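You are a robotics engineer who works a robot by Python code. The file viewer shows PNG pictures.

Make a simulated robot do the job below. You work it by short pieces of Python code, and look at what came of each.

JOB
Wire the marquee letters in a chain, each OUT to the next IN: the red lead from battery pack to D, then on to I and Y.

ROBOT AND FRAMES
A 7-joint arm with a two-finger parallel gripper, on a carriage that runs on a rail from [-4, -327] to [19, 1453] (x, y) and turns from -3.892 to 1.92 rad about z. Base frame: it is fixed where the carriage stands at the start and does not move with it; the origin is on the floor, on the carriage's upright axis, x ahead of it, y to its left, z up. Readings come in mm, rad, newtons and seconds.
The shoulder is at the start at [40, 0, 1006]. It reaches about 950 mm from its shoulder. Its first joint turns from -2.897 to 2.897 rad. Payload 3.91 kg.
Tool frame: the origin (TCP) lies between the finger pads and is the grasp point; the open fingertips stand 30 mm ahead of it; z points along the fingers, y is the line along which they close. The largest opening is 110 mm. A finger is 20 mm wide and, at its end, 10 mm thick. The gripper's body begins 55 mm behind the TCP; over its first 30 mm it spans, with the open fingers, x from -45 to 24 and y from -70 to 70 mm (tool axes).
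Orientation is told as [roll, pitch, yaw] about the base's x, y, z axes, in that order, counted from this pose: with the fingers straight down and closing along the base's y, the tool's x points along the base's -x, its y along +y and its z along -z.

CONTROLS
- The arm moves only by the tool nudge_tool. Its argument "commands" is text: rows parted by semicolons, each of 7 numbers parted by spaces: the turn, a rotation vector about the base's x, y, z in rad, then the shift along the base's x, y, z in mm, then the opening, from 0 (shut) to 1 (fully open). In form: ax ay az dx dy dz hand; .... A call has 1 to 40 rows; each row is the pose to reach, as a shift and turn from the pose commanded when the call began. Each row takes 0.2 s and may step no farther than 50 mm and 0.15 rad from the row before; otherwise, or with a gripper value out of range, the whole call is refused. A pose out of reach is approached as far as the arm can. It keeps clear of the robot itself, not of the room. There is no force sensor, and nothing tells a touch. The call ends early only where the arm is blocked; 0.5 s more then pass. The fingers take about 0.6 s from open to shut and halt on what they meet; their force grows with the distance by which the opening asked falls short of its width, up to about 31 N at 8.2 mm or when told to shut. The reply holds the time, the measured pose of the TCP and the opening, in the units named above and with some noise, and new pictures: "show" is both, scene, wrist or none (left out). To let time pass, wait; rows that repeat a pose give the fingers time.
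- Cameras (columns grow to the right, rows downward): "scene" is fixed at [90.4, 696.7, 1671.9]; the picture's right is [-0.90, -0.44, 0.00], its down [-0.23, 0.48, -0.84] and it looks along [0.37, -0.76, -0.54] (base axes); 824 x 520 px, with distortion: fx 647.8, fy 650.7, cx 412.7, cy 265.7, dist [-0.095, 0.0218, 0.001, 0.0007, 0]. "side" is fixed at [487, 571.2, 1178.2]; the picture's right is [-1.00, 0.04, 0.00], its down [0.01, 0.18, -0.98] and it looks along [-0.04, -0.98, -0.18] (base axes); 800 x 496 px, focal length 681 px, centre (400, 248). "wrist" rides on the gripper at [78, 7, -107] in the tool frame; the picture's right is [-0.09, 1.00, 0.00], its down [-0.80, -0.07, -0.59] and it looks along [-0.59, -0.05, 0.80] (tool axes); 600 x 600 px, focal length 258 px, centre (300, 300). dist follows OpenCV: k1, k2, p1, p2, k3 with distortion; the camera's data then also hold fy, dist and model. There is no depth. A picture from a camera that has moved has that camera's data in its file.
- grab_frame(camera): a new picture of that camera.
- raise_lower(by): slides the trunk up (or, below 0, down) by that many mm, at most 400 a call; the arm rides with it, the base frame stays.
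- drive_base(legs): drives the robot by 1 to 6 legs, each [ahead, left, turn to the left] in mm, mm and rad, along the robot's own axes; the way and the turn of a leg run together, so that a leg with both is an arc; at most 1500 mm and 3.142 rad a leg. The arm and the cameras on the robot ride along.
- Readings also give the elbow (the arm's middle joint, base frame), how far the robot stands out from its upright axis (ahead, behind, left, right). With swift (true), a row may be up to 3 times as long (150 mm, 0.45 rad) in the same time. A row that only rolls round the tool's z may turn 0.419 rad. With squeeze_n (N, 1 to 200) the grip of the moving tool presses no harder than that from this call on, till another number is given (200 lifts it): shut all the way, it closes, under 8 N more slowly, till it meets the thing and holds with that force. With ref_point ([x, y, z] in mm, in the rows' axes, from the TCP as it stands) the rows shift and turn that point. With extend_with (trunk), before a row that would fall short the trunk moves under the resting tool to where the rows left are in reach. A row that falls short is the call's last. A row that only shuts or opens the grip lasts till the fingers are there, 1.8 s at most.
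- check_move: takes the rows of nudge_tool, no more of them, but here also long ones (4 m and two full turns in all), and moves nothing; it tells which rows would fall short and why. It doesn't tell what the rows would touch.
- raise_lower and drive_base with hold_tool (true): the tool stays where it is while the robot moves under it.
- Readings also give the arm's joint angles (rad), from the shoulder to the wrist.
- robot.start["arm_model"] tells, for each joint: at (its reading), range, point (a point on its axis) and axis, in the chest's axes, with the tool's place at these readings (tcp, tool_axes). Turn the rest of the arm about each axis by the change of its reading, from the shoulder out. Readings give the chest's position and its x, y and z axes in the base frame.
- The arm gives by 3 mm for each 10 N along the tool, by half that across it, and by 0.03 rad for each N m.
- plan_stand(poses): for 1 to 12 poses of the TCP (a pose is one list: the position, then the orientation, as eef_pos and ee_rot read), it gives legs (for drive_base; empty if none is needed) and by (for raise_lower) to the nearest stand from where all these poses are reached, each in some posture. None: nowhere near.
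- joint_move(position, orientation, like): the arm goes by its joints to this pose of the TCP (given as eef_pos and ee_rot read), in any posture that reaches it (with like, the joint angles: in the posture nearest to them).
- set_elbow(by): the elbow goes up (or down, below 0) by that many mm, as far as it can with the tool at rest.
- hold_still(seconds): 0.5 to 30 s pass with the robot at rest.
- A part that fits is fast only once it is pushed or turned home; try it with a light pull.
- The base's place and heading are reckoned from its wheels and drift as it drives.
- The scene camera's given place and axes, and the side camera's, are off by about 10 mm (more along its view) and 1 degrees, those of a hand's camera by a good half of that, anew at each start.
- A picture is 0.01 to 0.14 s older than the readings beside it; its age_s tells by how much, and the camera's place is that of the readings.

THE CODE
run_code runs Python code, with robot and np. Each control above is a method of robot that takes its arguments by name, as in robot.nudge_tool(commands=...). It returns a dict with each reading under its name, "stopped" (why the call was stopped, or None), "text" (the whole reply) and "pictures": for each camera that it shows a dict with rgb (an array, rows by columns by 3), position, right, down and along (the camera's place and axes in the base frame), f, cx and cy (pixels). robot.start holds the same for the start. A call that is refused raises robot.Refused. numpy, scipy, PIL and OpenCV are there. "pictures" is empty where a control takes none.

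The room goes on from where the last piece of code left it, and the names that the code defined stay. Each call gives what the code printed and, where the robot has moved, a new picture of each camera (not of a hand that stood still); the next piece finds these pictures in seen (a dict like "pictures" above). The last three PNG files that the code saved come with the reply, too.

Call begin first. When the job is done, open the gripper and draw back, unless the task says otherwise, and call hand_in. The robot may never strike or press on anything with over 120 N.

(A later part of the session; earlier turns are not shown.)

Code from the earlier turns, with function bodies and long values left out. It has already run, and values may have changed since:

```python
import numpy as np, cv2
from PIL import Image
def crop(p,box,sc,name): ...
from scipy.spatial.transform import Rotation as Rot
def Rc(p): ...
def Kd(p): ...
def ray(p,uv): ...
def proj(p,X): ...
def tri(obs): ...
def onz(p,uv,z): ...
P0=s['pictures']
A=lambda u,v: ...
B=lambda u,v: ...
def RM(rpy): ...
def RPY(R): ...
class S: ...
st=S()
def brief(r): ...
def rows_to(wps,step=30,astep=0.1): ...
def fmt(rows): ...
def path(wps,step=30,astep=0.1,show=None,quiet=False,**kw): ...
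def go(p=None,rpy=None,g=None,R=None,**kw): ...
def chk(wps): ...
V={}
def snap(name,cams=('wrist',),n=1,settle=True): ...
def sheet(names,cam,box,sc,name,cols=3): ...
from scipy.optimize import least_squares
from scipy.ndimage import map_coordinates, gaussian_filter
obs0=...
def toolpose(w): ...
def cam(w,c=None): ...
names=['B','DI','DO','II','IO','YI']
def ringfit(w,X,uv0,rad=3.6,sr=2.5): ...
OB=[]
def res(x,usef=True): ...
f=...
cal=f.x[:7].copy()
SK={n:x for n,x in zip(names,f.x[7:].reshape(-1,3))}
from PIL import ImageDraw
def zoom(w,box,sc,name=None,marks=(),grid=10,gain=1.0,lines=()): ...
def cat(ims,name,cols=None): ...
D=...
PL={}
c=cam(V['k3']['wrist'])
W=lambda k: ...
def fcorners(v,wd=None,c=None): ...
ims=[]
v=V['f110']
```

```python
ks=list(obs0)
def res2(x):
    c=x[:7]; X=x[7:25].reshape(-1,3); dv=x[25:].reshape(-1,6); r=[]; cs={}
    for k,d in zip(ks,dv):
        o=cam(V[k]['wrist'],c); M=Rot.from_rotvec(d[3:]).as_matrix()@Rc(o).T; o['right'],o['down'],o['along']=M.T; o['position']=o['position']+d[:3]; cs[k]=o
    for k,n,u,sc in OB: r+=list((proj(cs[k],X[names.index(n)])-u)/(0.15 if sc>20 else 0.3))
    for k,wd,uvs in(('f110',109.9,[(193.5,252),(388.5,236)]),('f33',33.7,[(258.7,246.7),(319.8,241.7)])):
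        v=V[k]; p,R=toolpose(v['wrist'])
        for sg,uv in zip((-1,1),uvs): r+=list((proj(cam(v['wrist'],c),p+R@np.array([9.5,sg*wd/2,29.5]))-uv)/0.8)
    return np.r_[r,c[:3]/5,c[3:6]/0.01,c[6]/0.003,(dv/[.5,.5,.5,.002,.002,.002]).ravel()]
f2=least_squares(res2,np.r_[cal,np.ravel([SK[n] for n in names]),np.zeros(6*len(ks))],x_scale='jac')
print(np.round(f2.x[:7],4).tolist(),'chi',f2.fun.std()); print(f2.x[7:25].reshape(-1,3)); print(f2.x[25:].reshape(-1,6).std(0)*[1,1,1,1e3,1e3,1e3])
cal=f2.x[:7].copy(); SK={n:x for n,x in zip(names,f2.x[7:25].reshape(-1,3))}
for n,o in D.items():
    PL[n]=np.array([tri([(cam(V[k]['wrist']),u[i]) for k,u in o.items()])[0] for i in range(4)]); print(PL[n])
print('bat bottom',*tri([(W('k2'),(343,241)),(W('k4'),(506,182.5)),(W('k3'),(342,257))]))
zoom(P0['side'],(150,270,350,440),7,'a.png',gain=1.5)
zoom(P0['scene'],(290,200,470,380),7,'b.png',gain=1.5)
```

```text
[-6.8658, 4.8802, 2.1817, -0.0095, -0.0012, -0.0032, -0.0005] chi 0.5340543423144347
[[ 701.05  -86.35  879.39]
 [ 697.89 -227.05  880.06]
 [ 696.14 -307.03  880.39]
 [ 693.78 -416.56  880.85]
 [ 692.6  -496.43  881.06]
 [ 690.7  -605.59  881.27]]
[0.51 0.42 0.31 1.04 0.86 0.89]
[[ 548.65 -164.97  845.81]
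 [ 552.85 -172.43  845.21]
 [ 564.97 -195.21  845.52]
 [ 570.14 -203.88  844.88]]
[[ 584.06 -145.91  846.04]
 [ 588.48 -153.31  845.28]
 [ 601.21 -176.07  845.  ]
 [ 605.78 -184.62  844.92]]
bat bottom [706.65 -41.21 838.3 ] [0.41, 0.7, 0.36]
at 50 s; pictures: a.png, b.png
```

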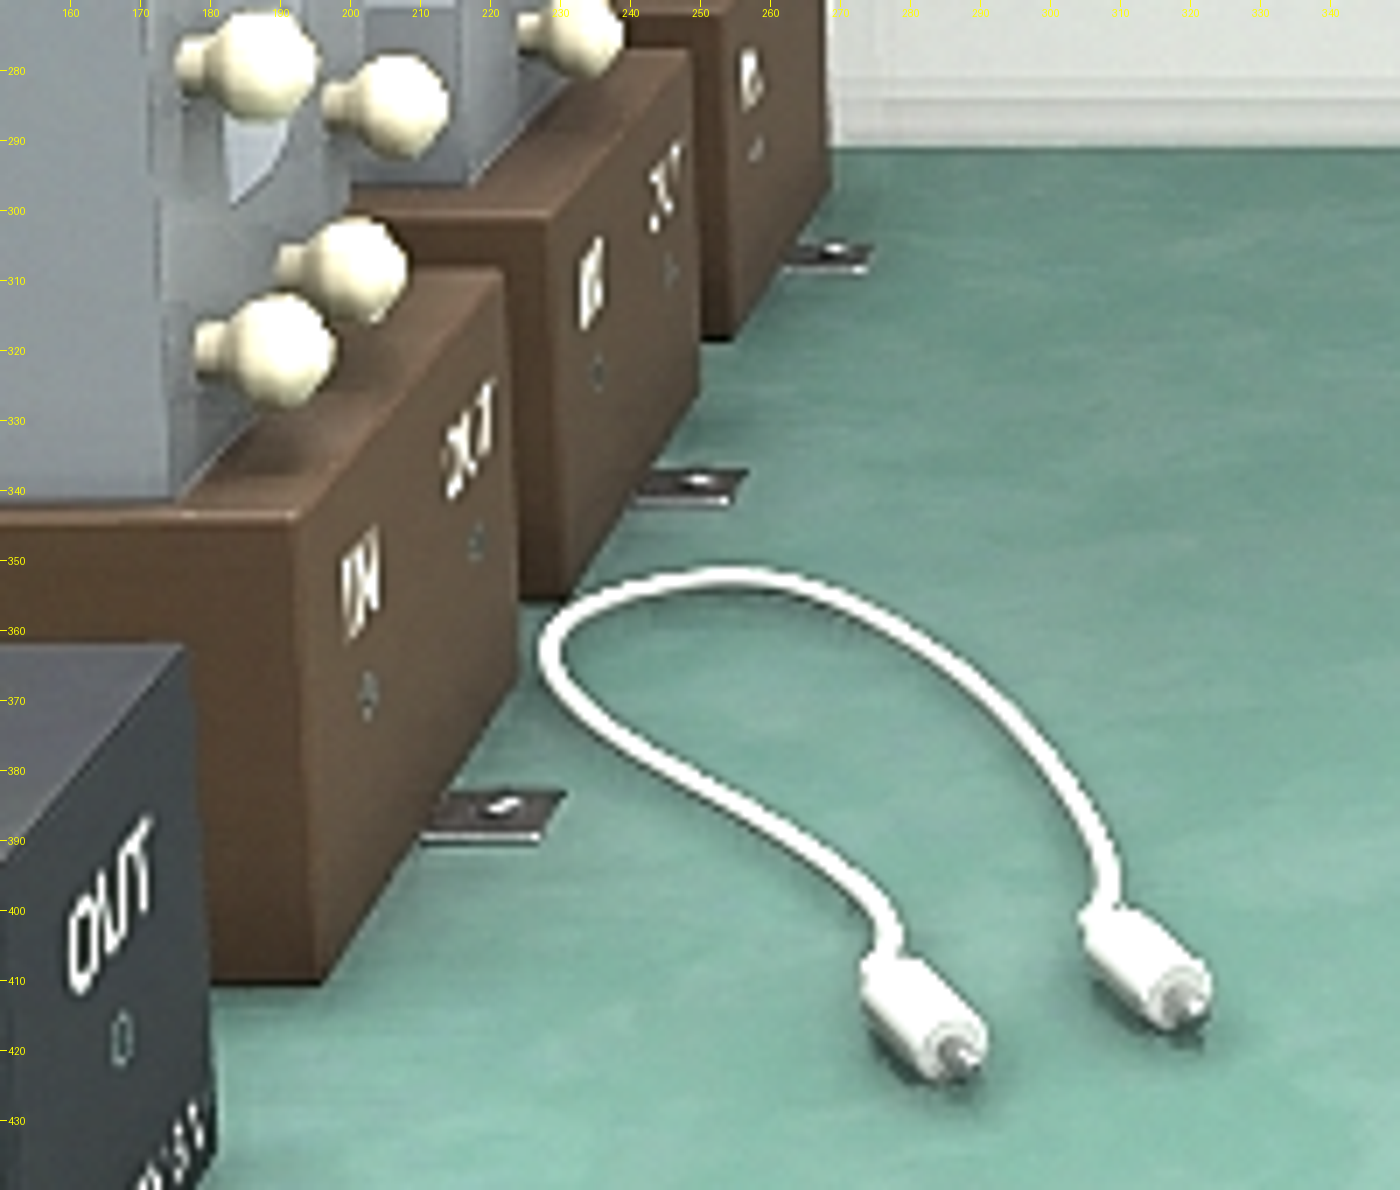

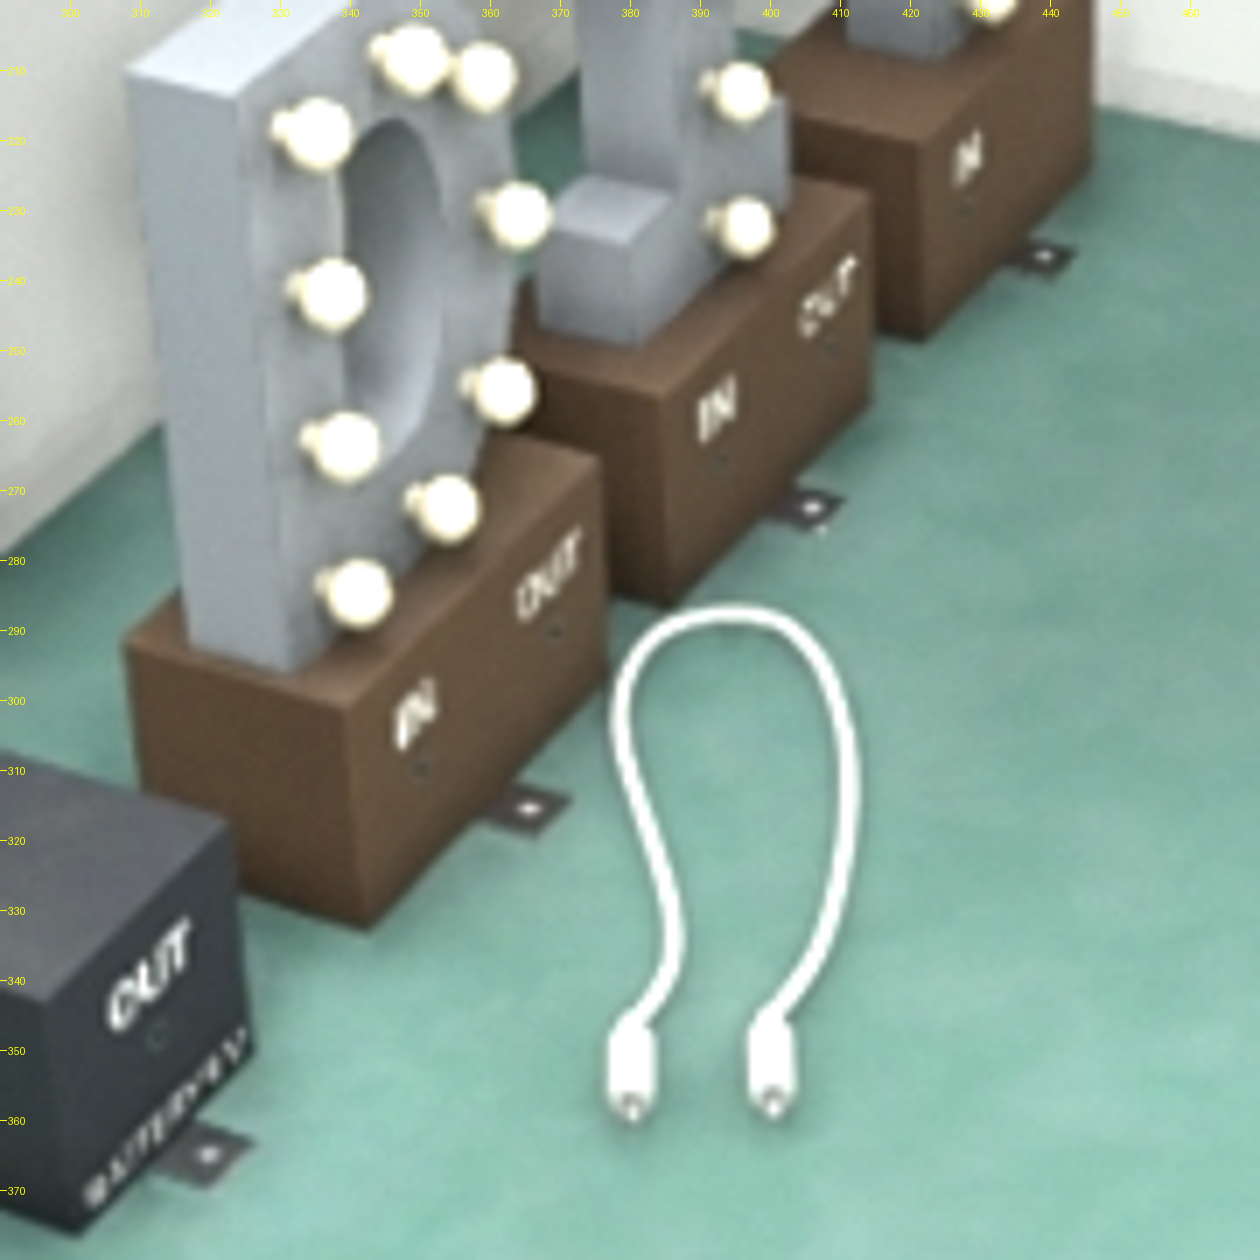

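```python
def adj(p,d):
    o=dict(p); M=Rot.from_rotvec(d[3:]).as_matrix()@Rc(p).T; o['right'],o['down'],o['along']=M.T; o['position']=np.array(p['position'])+d[:3]; return o
tf=lambda k,q:V[k]['p']+V[k]['R']@np.array(q,float)
side_pts=[(SK['B'],(167.5,418.3)),(SK['DI'],(202.5,369.3)),(SK['DO'],(218,347.3)),(SK['II'],(235.4,323)),(SK['IO'],(245.7,308.6)),(SK['YI'],(258,291.2)),(PL['w1'][0],(288,421.7)),(PL['w2'][0],(320.6,413.6)),
 (tf('f110',(9.5,64,29)),(310.5,407.5)),(tf('f110',(-9.5,64,29)),(293.5,397))]
scene_pts=[(SK['B'],(312.5,348)),(SK['DI'],(350.3,309.8)),(SK['DO'],(369.3,290.2)),(SK['II'],(393,265.5)),(SK['IO'],(408.5,249.5)),(SK['YI'],(428,229.5)),(PL['w1'][0],(380.4,359)),(PL['w2'][0],(400.5,358.3))]
FX={}
for nm,pp in(('side',side_pts),('scene',scene_pts)):
    g=least_squares(lambda d:np.r_[np.ravel([(proj(adj(P0[nm],d),X)-u)/0.6 for X,u in pp]),d/[10,10,10,.017,.017,.017]],np.zeros(6),x_scale='jac')
    FX[nm]=g.x; print(nm,np.round(g.x,3).tolist(),g.fun[:-6]*0.6)
def C(p,nm): return cam(p) if nm=='wrist' else adj(p,FX[nm])
TZ=838.0; PZ=845.5
def topmap(p,nm,z=843,xr=(240,740),yr=(-780,60),sc=1.8,name=None):
    # picture: up = +x, left = +y
    ys=np.arange(yr[1],yr[0],-1/sc); xs=np.arange(xr[1],xr[0],-1/sc)
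    Y,X=np.meshgrid(ys,xs); c=C(p,nm); Pn=np.c_[X.ravel(),Y.ravel(),np.full(X.size,z)]
    Q=(Pn-c['position'])@Rc(c).T; x=Q[:,0]/Q[:,2]; y=Q[:,1]/Q[:,2]; K,d=Kd(c); r2=x*x+y*y; k=1+d[0]*r2+d[1]*r2*r2
    xd=x*k+2*d[2]*x*y+d[3]*(r2+2*x*x); yd=y*k+d[2]*(r2+2*y*y)+2*d[3]*x*y
    u=K[0,0]*xd+K[0,2]-.5; v=K[1,1]*yd+K[1,2]-.5; u[Q[:,2]<1]=-99
    im=Image.fromarray(cv2.remap(p['rgb'],u.reshape(X.shape).astype(np.float32),v.reshape(X.shape).astype(np.float32),cv2.INTER_CUBIC)); dr=ImageDraw.Draw(im)
    gs=50 if sc<4 else 10
    for gx in range(int(np.ceil(xr[0]/gs))*gs,int(xr[1]),gs):
        dr.text((2,(xr[1]-gx)*sc-5),str(gx),fill='yellow')
        for gy in range(int(np.ceil(yr[0]/gs))*gs,int(yr[1]),gs):
            a,b=(yr[1]-gy)*sc,(xr[1]-gx)*sc; dr.ellipse([a-1,b-1,a+1,b+1],fill='yellow'); dr.text((a-10,2),str(gy),fill='yellow')
    if name: im.save(name)
    return im
topmap(P0['scene'],'scene',name='a.png');
```

```text
side [1.105, 13.962, 9.223, 0.007, 0.001, 0.001] [-0.48  0.43  0.2  -0.35  0.2   0.02  0.17  0.02  0.08 -0.25 -0.22  0.19  0.05 -0.14 -0.2   0.46  0.22 -0.75  0.01  0.36]
scene [-4.981, 9.754, 5.062, 0.002, -0.02, -0.002] [-0.17 -0.04 -0.13 -0.5  -0.04 -0.39 -0.03  0.1   0.    0.04 -0.    0.04  0.04  0.41  0.31  0.31]
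at 50 s; pictures: a.png
```

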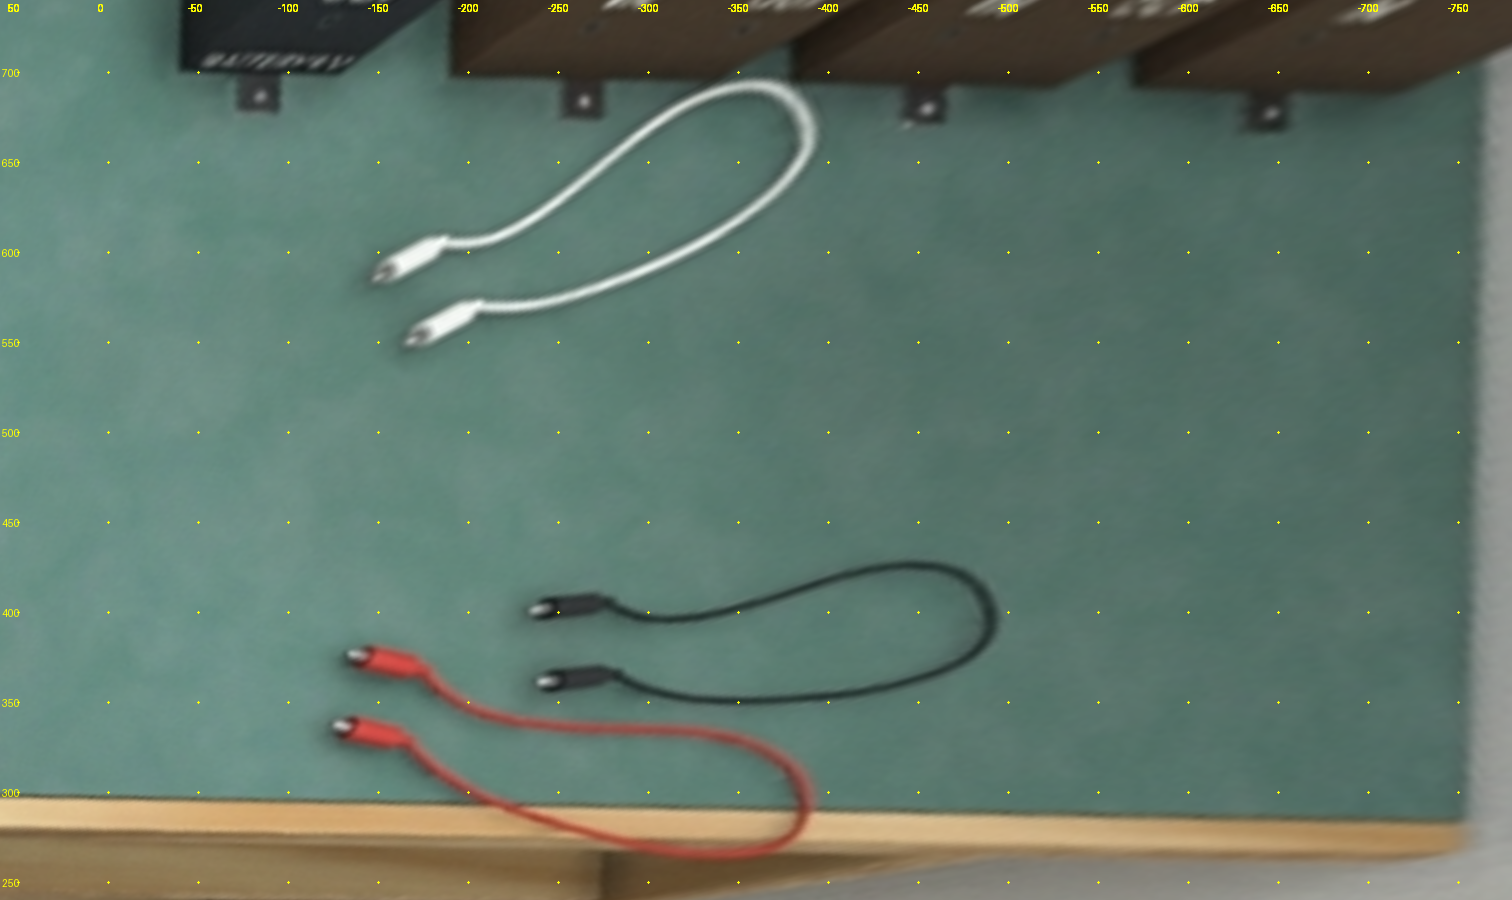

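```python
d=np.array([V[k]['p']-V[k]['cmd'][0] for k in ks]).mean(0); dr_=np.array([Rot.from_matrix(V[k]['R']@V[k]['cmd'][1].T).as_rotvec() for k in ks]).mean(0)
print(d,dr_*1e3)
st.p=st.p+d; st.R=Rot.from_rotvec(dr_).as_matrix()@st.R
def plug_lines(c,Sh,a,r=7.7):
    a=a/np.linalg.norm(a); e1=np.cross(a,[0,0,1.]); e1/=np.linalg.norm(e1); e2=np.cross(a,e1); t=np.linspace(0,2*np.pi,40)
    circ=lambda s_,r_:proj(c,Sh+s_*a+r_*(np.outer(np.cos(t),e1)+np.outer(np.sin(t),e2)))
    def hull(*cs):
        h=cv2.convexHull(np.vstack(cs).astype(np.float32))[:,0]; return np.vstack([h,h[:1]])
    return [hull(circ(0,r),circ(-26,r)),hull(circ(0,2.75),circ(7,2.75),circ(9,1.7)),hull(circ(-26,4.3),circ(-36,3.0))]
def edge_samples(L,ds=1.5):
    seg=np.diff(L,axis=0); l=np.linalg.norm(seg,axis=1); cum=np.r_[0,np.cumsum(l)]; n=80
    s_=(np.arange(n)+.5)/n*cum[-1]; i=np.searchsorted(cum,s_)-1; T=seg[i]/l[i,None]
    Pn=L[i]+T*(s_-cum[i])[:,None]; N=np.c_[T[:,1],-T[:,0]]
    if ((Pn-L.mean(0))*N).sum()<0: N=-N
    return Pn,N
def feat(rgb,col):
    f=rgb.astype(float); R_,G_,B_=f[...,0],f[...,1],f[...,2]
    if col=='red': return np.clip((R_-G_)/(R_+G_+10),-0.1,0.3)*300
    if col=='white': return np.clip((R_+B_-2*G_)/(G_+15),-0.3,0.05)*200+np.clip(R_,0,170)*0.3
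    return np.clip((R_+B_-2*G_)/(G_+8),-0.3,0.15)*300
def samp(F,Pn): return map_coordinates(F,[Pn[:,1]-.5,Pn[:,0]-.5],order=1,mode='nearest')
from scipy.optimize import minimize
def fit_plug(ws,col,x0,free=(0,1,3),r=7.7,jit=(2,2,1,.08,.05,.3)):
    # x: shoulder xyz, yaw, pitch(up), radius
    cs=[cam(w) for w in ws]; Fs=[feat(w['rgb'],col) for w in ws]; x0=np.array(list(x0)+[0,r][len(x0)-4:],float); free=list(free); jit=np.array(jit)
    def sc(z,h):
        x=x0.copy(); x[free]+=z*jit[free]; a=np.array([np.cos(x[3])*np.cos(x[4]),np.sin(x[3])*np.cos(x[4]),np.sin(x[4])]); t=0
        for c,F in zip(cs,Fs):
            Pn,N=edge_samples(plug_lines(c,x[:3],a,x[5])[0]); t+=sum((samp(F,Pn-N*k*h)-samp(F,Pn+N*k*h)).mean() for k in(.5,1))
        return -t/len(cs)/2
    z=np.zeros(len(free))
    for h in (6,3,1.5):
        o=minimize(sc,z,args=(h,),method='Nelder-Mead',options=dict(initial_simplex=np.vstack([z,z+np.eye(len(z))*h/4]),xatol=.01,fatol=.01)); z=o.x
    x=x0.copy(); x[free]+=z*jit[free]; return x,-o.fun
def axis(x): return np.array([np.cos(x[3])*np.cos(x[4]),np.sin(x[3])*np.cos(x[4]),np.sin(x[4])])
def show_plug(w,x,half=50,sc=7,gain=1.3,extra=(),marks=()):
    c=cam(w); u=proj(c,x[:3]-13*axis(x)); b=(int(u[0]-half),int(u[1]-half),int(u[0]+half),int(u[1]+half))
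    return zoom(w,b,sc,gain=gain,lines=[(L,'yellow') for L in plug_lines(c,x[:3],axis(x),x[5])]+list(extra),marks=marks)
ws=[V[k]['wrist'] for k in('k0','k1','k3','k4')]
for n in('w2','w1'):
    x,sc=fit_plug(ws,'white',[*PL[n][1],2.08],free=(0,1,2,3,4,5)); print(n,np.round(x,3).tolist(),sc)
xw1=x
cat([show_plug(w,x,45,5) for w in ws],'a.png')
def grasp_pose(x,th,back=None,clear=1.5,flip=False):
    yaw=x[3]+(np.pi if flip else 0); R=RM([0,-th,yaw]); a=np.array([np.cos(x[3]),np.sin(x[3]),0])
    if back is None: back=30*np.sin(th)+10*np.cos(th)+2.5
    p=np.array([x[0],x[1],0])-a*back; p[2]=TZ+clear+30*np.cos(th)+10*np.sin(abs(th)); return p,R
gp,gR=grasp_pose(xw1,0.0,back=13); print(gp)
chk([([540,-100,1000],RM([0,0,0]),.27),([540,-120,1000],RM([0,0,2.08]),.27),(gp+[0,0,45],gR,.27),(gp,gR,.27),([560,-170,1050],gR,.27),([560,-450,1050],RM([0,0,0]),.27),([610,-660,870],RM([0,0,0]),.27)])
path([([540,-100,1000],RM([0,0,0]),.27),([540,-120,1000],RM([0,0,2.08]),.27),(gp+[0,0,45],gR,.27)])
v=snap('a'); x,sc=fit_plug([v['wrist']],'white',xw1); print(x,x[3],sc,v['q']); show_plug(v['wrist'],x).save('b.png')
```

```text
[0.06 2.51 2.25] [-0.69  1.5   5.18]
w2 [553.513, -171.874, 844.211, 2.045, -0.049, 6.239] 28.974371911944893
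w1 [590.183, -153.154, 843.637, 2.076, 0.017, 6.626] 35.85764498936739
[ 596.48 -164.53  869.5 ]
every row is in reach
t 56.3 pos [595.8, -164.0, 915.9] rot [0.006, -0.002, 2.074] w 29.9 stop None | cmd [ 596.48 -164.53  914.5 ] [0.0, 0.0, 2.076]
[ 585.94 -149.09  843.64    2.06    0.02    6.63] 2.06056666191042 39.3852363144902 [0.51, 0.824, 1.239, 1.395, -0.771, 1.456, -1.367]
at 57 s; pictures: scene, wrist, side, a.png, b.png
```

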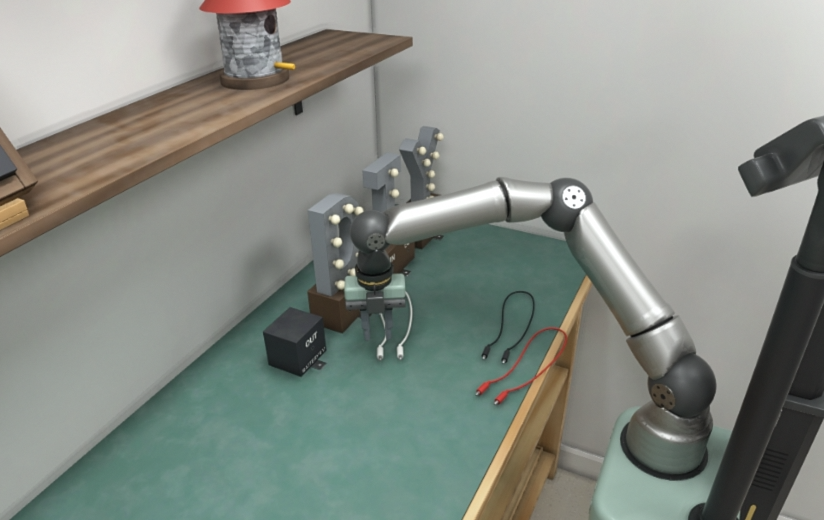

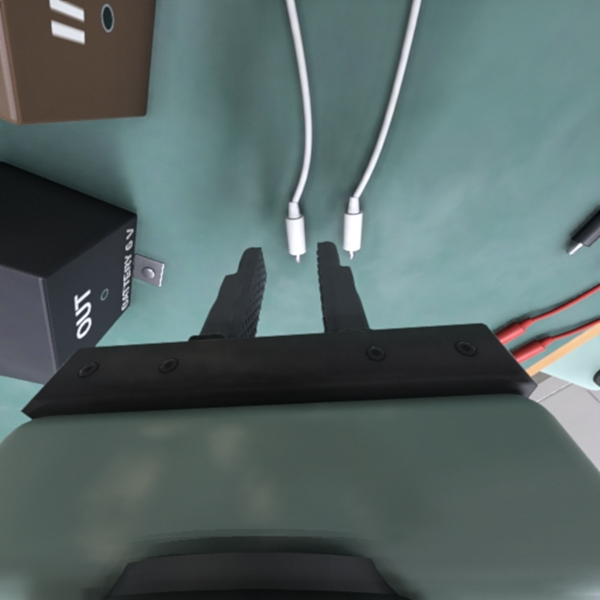

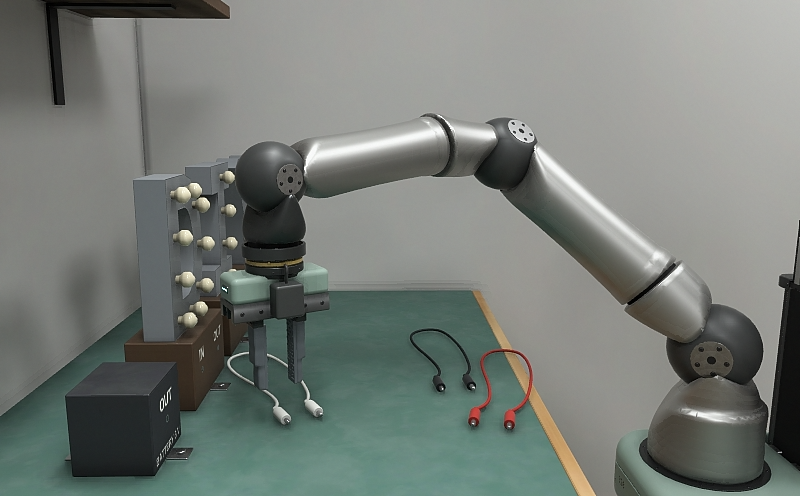

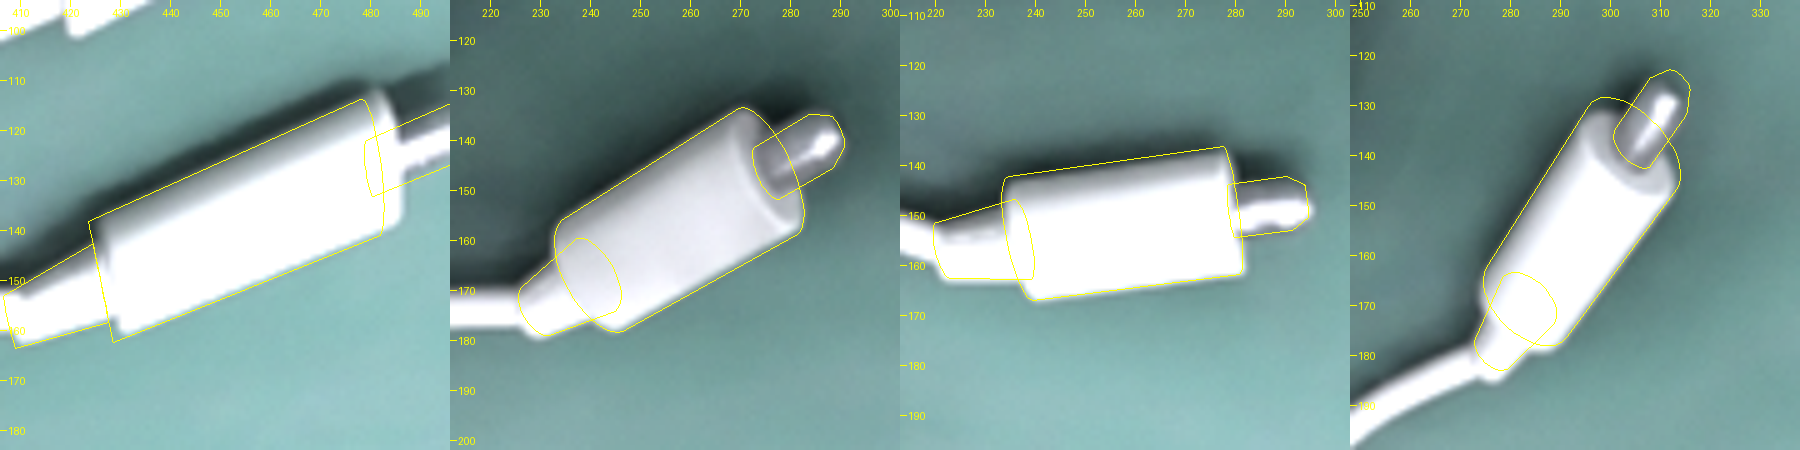

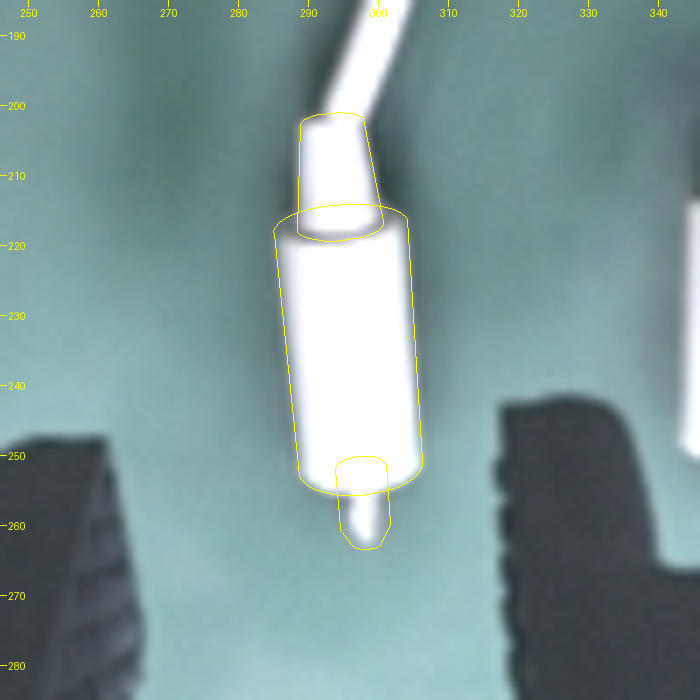

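```python
PR=6.5; PZ=844.5
x,sc=fit_plug([v['wrist']],'white',[x[0],x[1],PZ,x[3],0,PR]); print(x)
gp,gR=grasp_pose(x,0.0,back=13)
go(gp+[0,0,15],R=gR)
v=snap('b'); x,sc=fit_plug([v['wrist']],'white',x); print(x,x[3],sc)
im1=show_plug(v['wrist'],x)
x2,sc=fit_plug([V['a']['wrist'],v['wrist']],'white',x,free=(0,1,2,3)); print('2view',x2)
gp,gR=grasp_pose(x,0.0,back=13)
for dz in (6,4,2,1,0,-1,-2):
    r=go(gp+[0,0,dz],R=gR)
v=snap('c'); cat([im1,show_plug(v['wrist'],x)],'a.png')
```

```text
[ 586.1  -149.53  844.5     2.06    0.      6.5 ]
t 57.6 pos [591.2, -159.6, 883.9] rot [0.004, 0.0, 2.06] w 29.9 stop None | cmd [ 592.22 -161.    884.5 ] [0.0, 0.0, 2.061]
[ 586.15 -150.59  844.5     2.06    0.      6.5 ] 2.0589470172041495 34.640310913909374
2view [ 585.4  -148.26  840.78    2.06    0.      6.5 ]
t 58.6 pos [591.4, -161.0, 875.2] rot [0.004, -0.001, 2.059] w 29.9 stop None | cmd [ 592.25 -162.08  875.5 ] [0.0, 0.0, 2.059]
t 59.2 pos [591.6, -162.0, 874.3] rot [0.004, 0.0, 2.06] w 29.9 stop None | cmd [ 592.25 -162.08  873.5 ] [0.0, 0.0, 2.059]
t 59.7 pos [591.5, -161.9, 870.8] rot [0.004, -0.001, 2.06] w 29.9 stop None | cmd [ 592.25 -162.08  871.5 ] [0.0, 0.0, 2.059]
t 60.3 pos [591.2, -162.5, 870.8] rot [0.004, 0.0, 2.06] w 29.9 stop None | cmd [ 592.25 -162.08  870.5 ] [0.0, 0.0, 2.059]
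t 60.6 pos [591.2, -162.5, 870.6] rot [0.003, 0.0, 2.06] w 29.8 stop None | cmd [ 592.25 -162.08  869.5 ] [0.0, 0.0, 2.059]
t 60.9 pos [591.2, -162.5, 870.6] rot [-0.001, -0.002, 2.061] w 29.8 stop None | cmd [ 592.25 -162.08  868.5 ] [0.0, 0.0, 2.059]
t 61.2 pos [591.3, -162.4, 870.6] rot [-0.001, -0.002, 2.061] w 29.5 stop None | cmd [ 592.25 -162.08  867.5 ] [0.0, 0.0, 2.059]
at 62 s; pictures: scene, wrist, side, a.png
```

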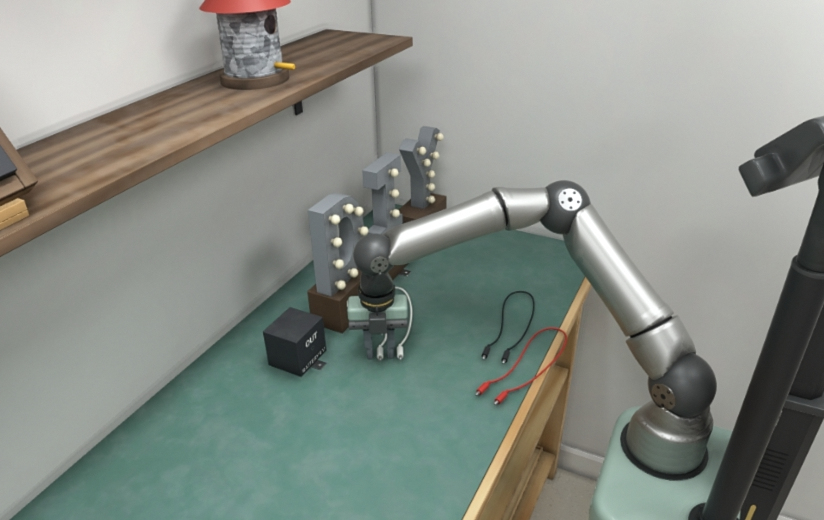

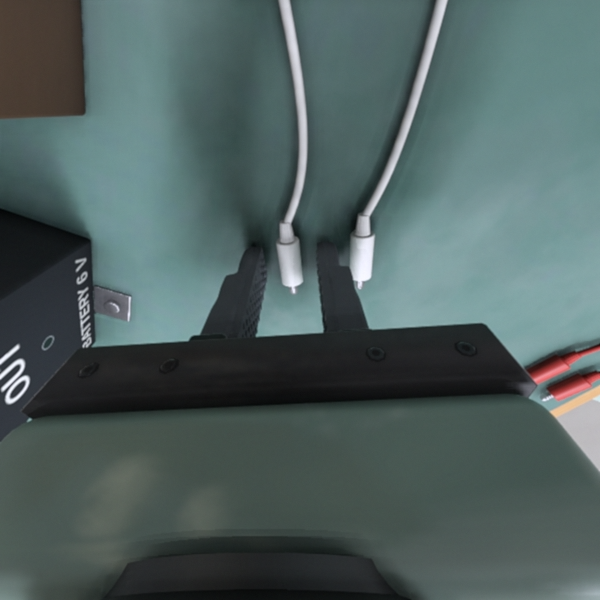

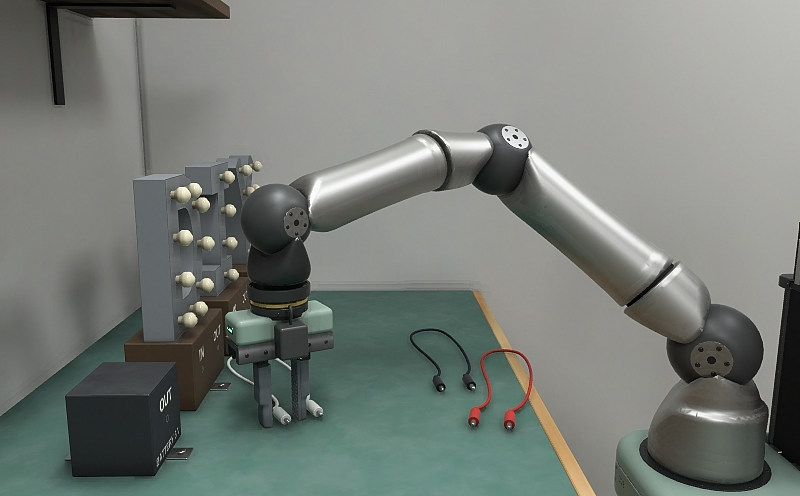

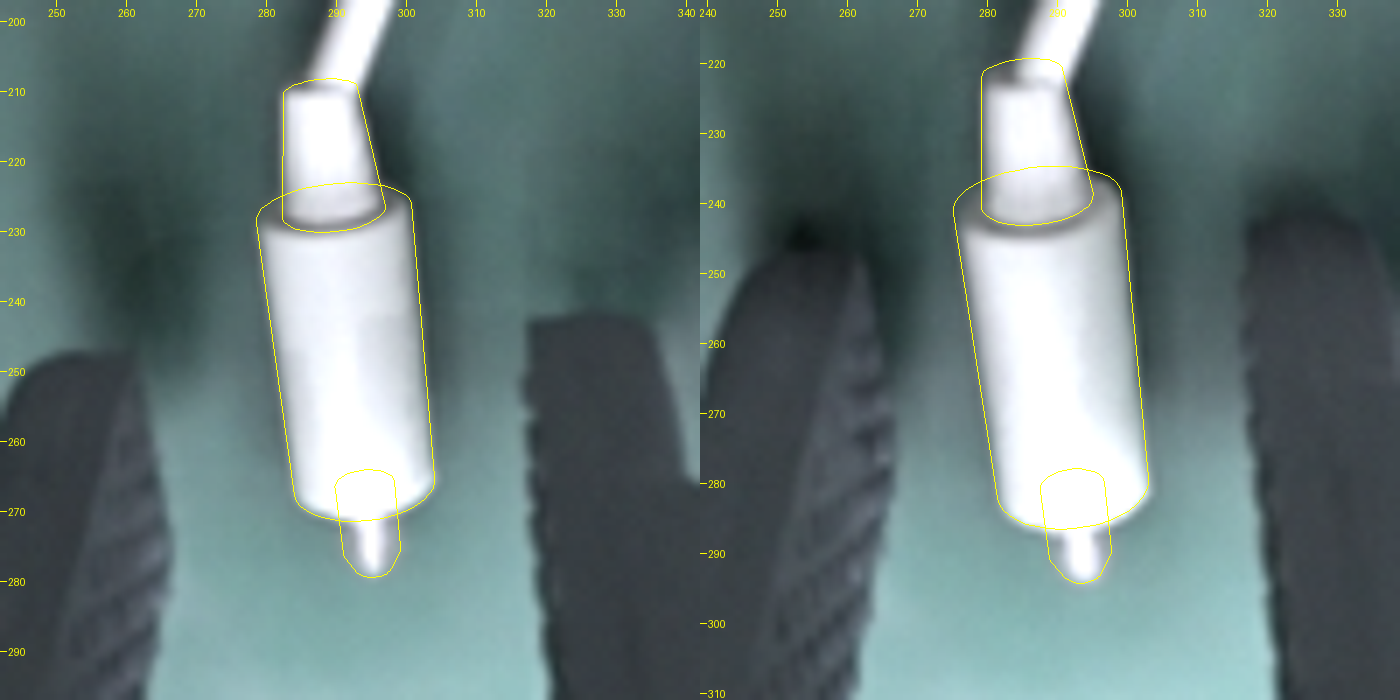

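```python
TZ=840.6; PZ=847.1
go([592.8,-162.8,872.3])
path([(None,None,0.0),(None,None,0.0)])
v=snap('d')
x,sc=fit_plug([v['wrist']],'white',[586.8,-151.5,PZ,2.06,0,PR]); print(x,sc)
im1=show_plug(v['wrist'],x)
go([580,-165,930],step=15)
v=snap('e'); cat([im1,zoom(v['wrist'],(240,210,340,310),7,gain=1.3)],'a.png')
```

```text
t 62.3 pos [592.6, -162.5, 872.3] rot [0.004, -0.001, 2.06] w 30.1 stop None | cmd [ 592.8 -162.8  872.3] [0.0, 0.0, 2.059]
t 63.1 pos [592.6, -162.5, 872.3] rot [0.004, -0.001, 2.06] w 11.2 stop None | cmd [ 592.8 -162.8  872.3] [0.0, 0.0, 2.059]
[ 589.06 -151.41  847.1     1.98    0.      6.5 ] 17.233869355501785
t 64.8 pos [579.1, -164.7, 929.5] rot [0.004, -0.001, 2.06] w 11.2 stop None | cmd [ 580. -165.  930.] [0.0, 0.0, 2.059]
at 65 s; pictures: scene, wrist, side, a.png
```

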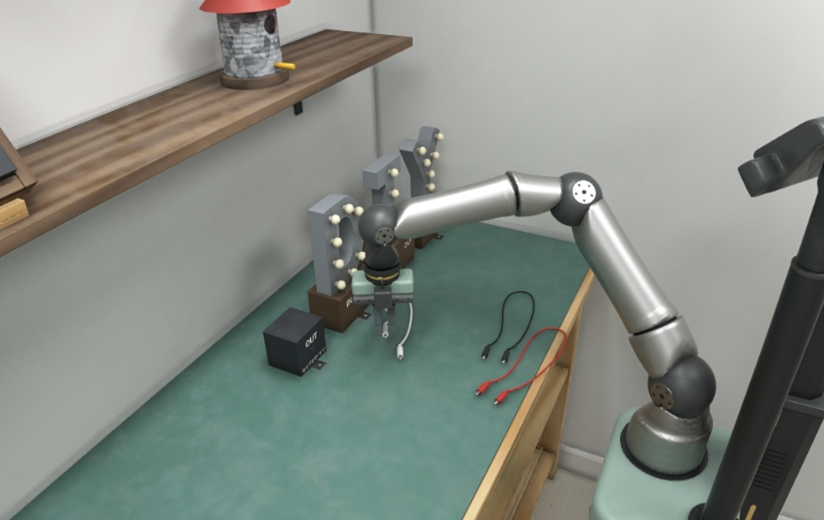

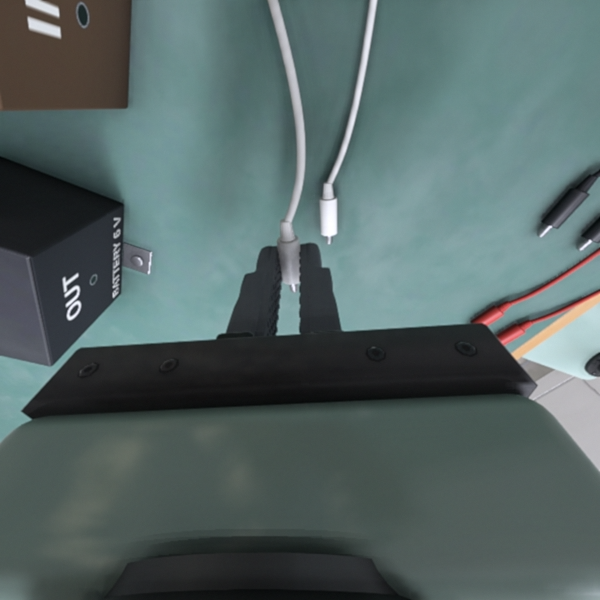

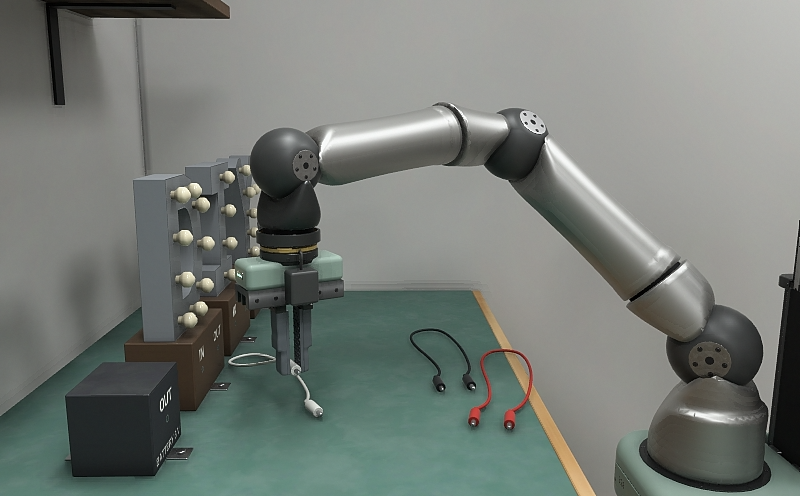

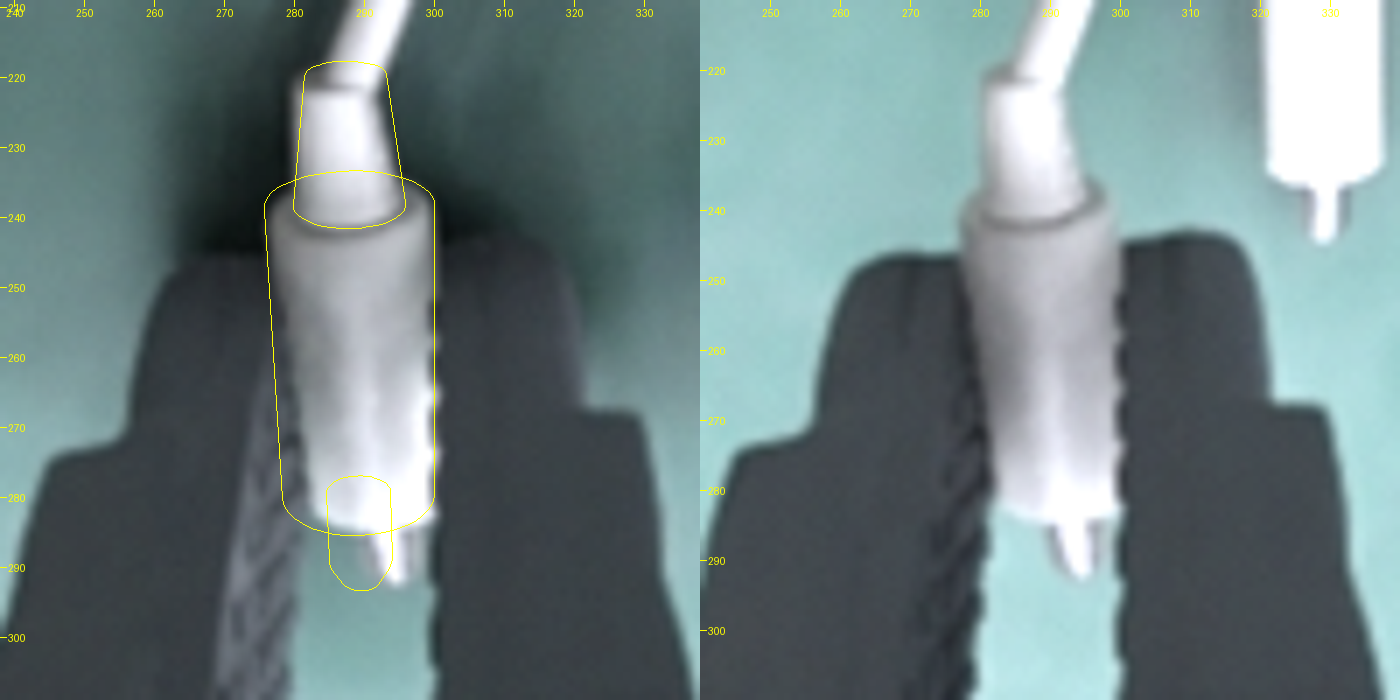

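```python
path([([545,-200,1060],None,None),([530,-330,1090],RM([0,0,1.0]),None)],step=20,astep=0.08)
```

```text
t 69.9 pos [529.9, -330.5, 1088.3] rot [0.001, -0.004, 1.001] w 11.2 stop None | cmd [ 530. -330. 1090.] [0.0, 0.0, 1.0]
at 70 s; pictures: scene, wrist, side
```

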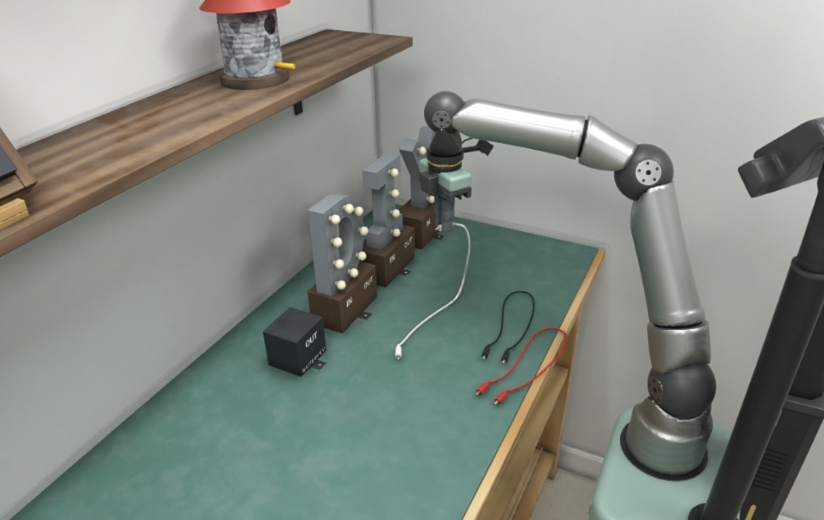

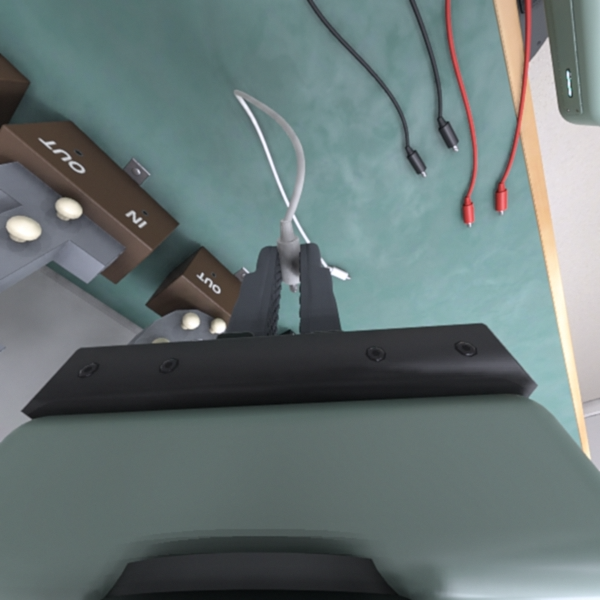

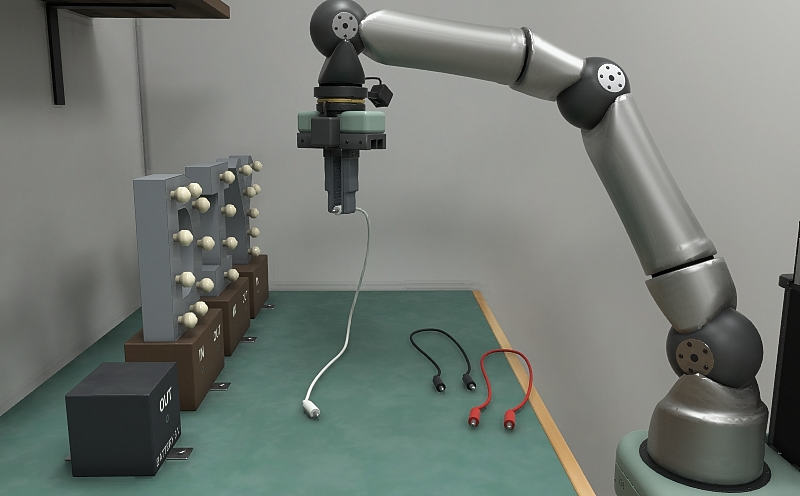

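```python
path([([540,-500,1000],RM([0,0,0.0]),None),([570,-620,930],None,None),([590,-650,885],None,None)],step=20,astep=0.08)
go([590,-650,873.5],step=4)
r=go([590,-650,872.5])
path([(None,None,0.16),(None,None,0.22),(None,None,0.28)])
go([590,-650,930],step=15)
v=snap('a',('wrist','scene')); topmap(v['scene'],'scene',name='a.png');
```

```text
t 75.2 pos [588.3, -649.8, 886.9] rot [0.002, 0.001, 0.004] w 11.2 stop None | cmd [ 590. -650.  885.] [0.0, 0.0, 0.0]
t 76.2 pos [589.1, -650.2, 873.5] rot [0.002, 0.001, 0.004] w 11.2 stop None | cmd [ 590.  -650.   873.5] [0.0, 0.0, 0.0]
t 76.4 pos [589.0, -650.2, 873.5] rot [0.002, -0.001, 0.004] w 11.2 stop None | cmd [ 590.  -650.   872.5] [0.0, 0.0, 0.0]
t 78.2 pos [589.0, -650.2, 873.6] rot [0.002, -0.001, 0.004] w 31.0 stop None | cmd [ 590.  -650.   872.5] [0.0, 0.0, 0.0]
t 79.5 pos [590.5, -648.2, 930.1] rot [0.002, -0.001, 0.004] w 31.0 stop None | cmd [ 590. -650.  930.] [0.0, 0.0, 0.0]
at 80 s; pictures: scene, wrist, side, a.png
```

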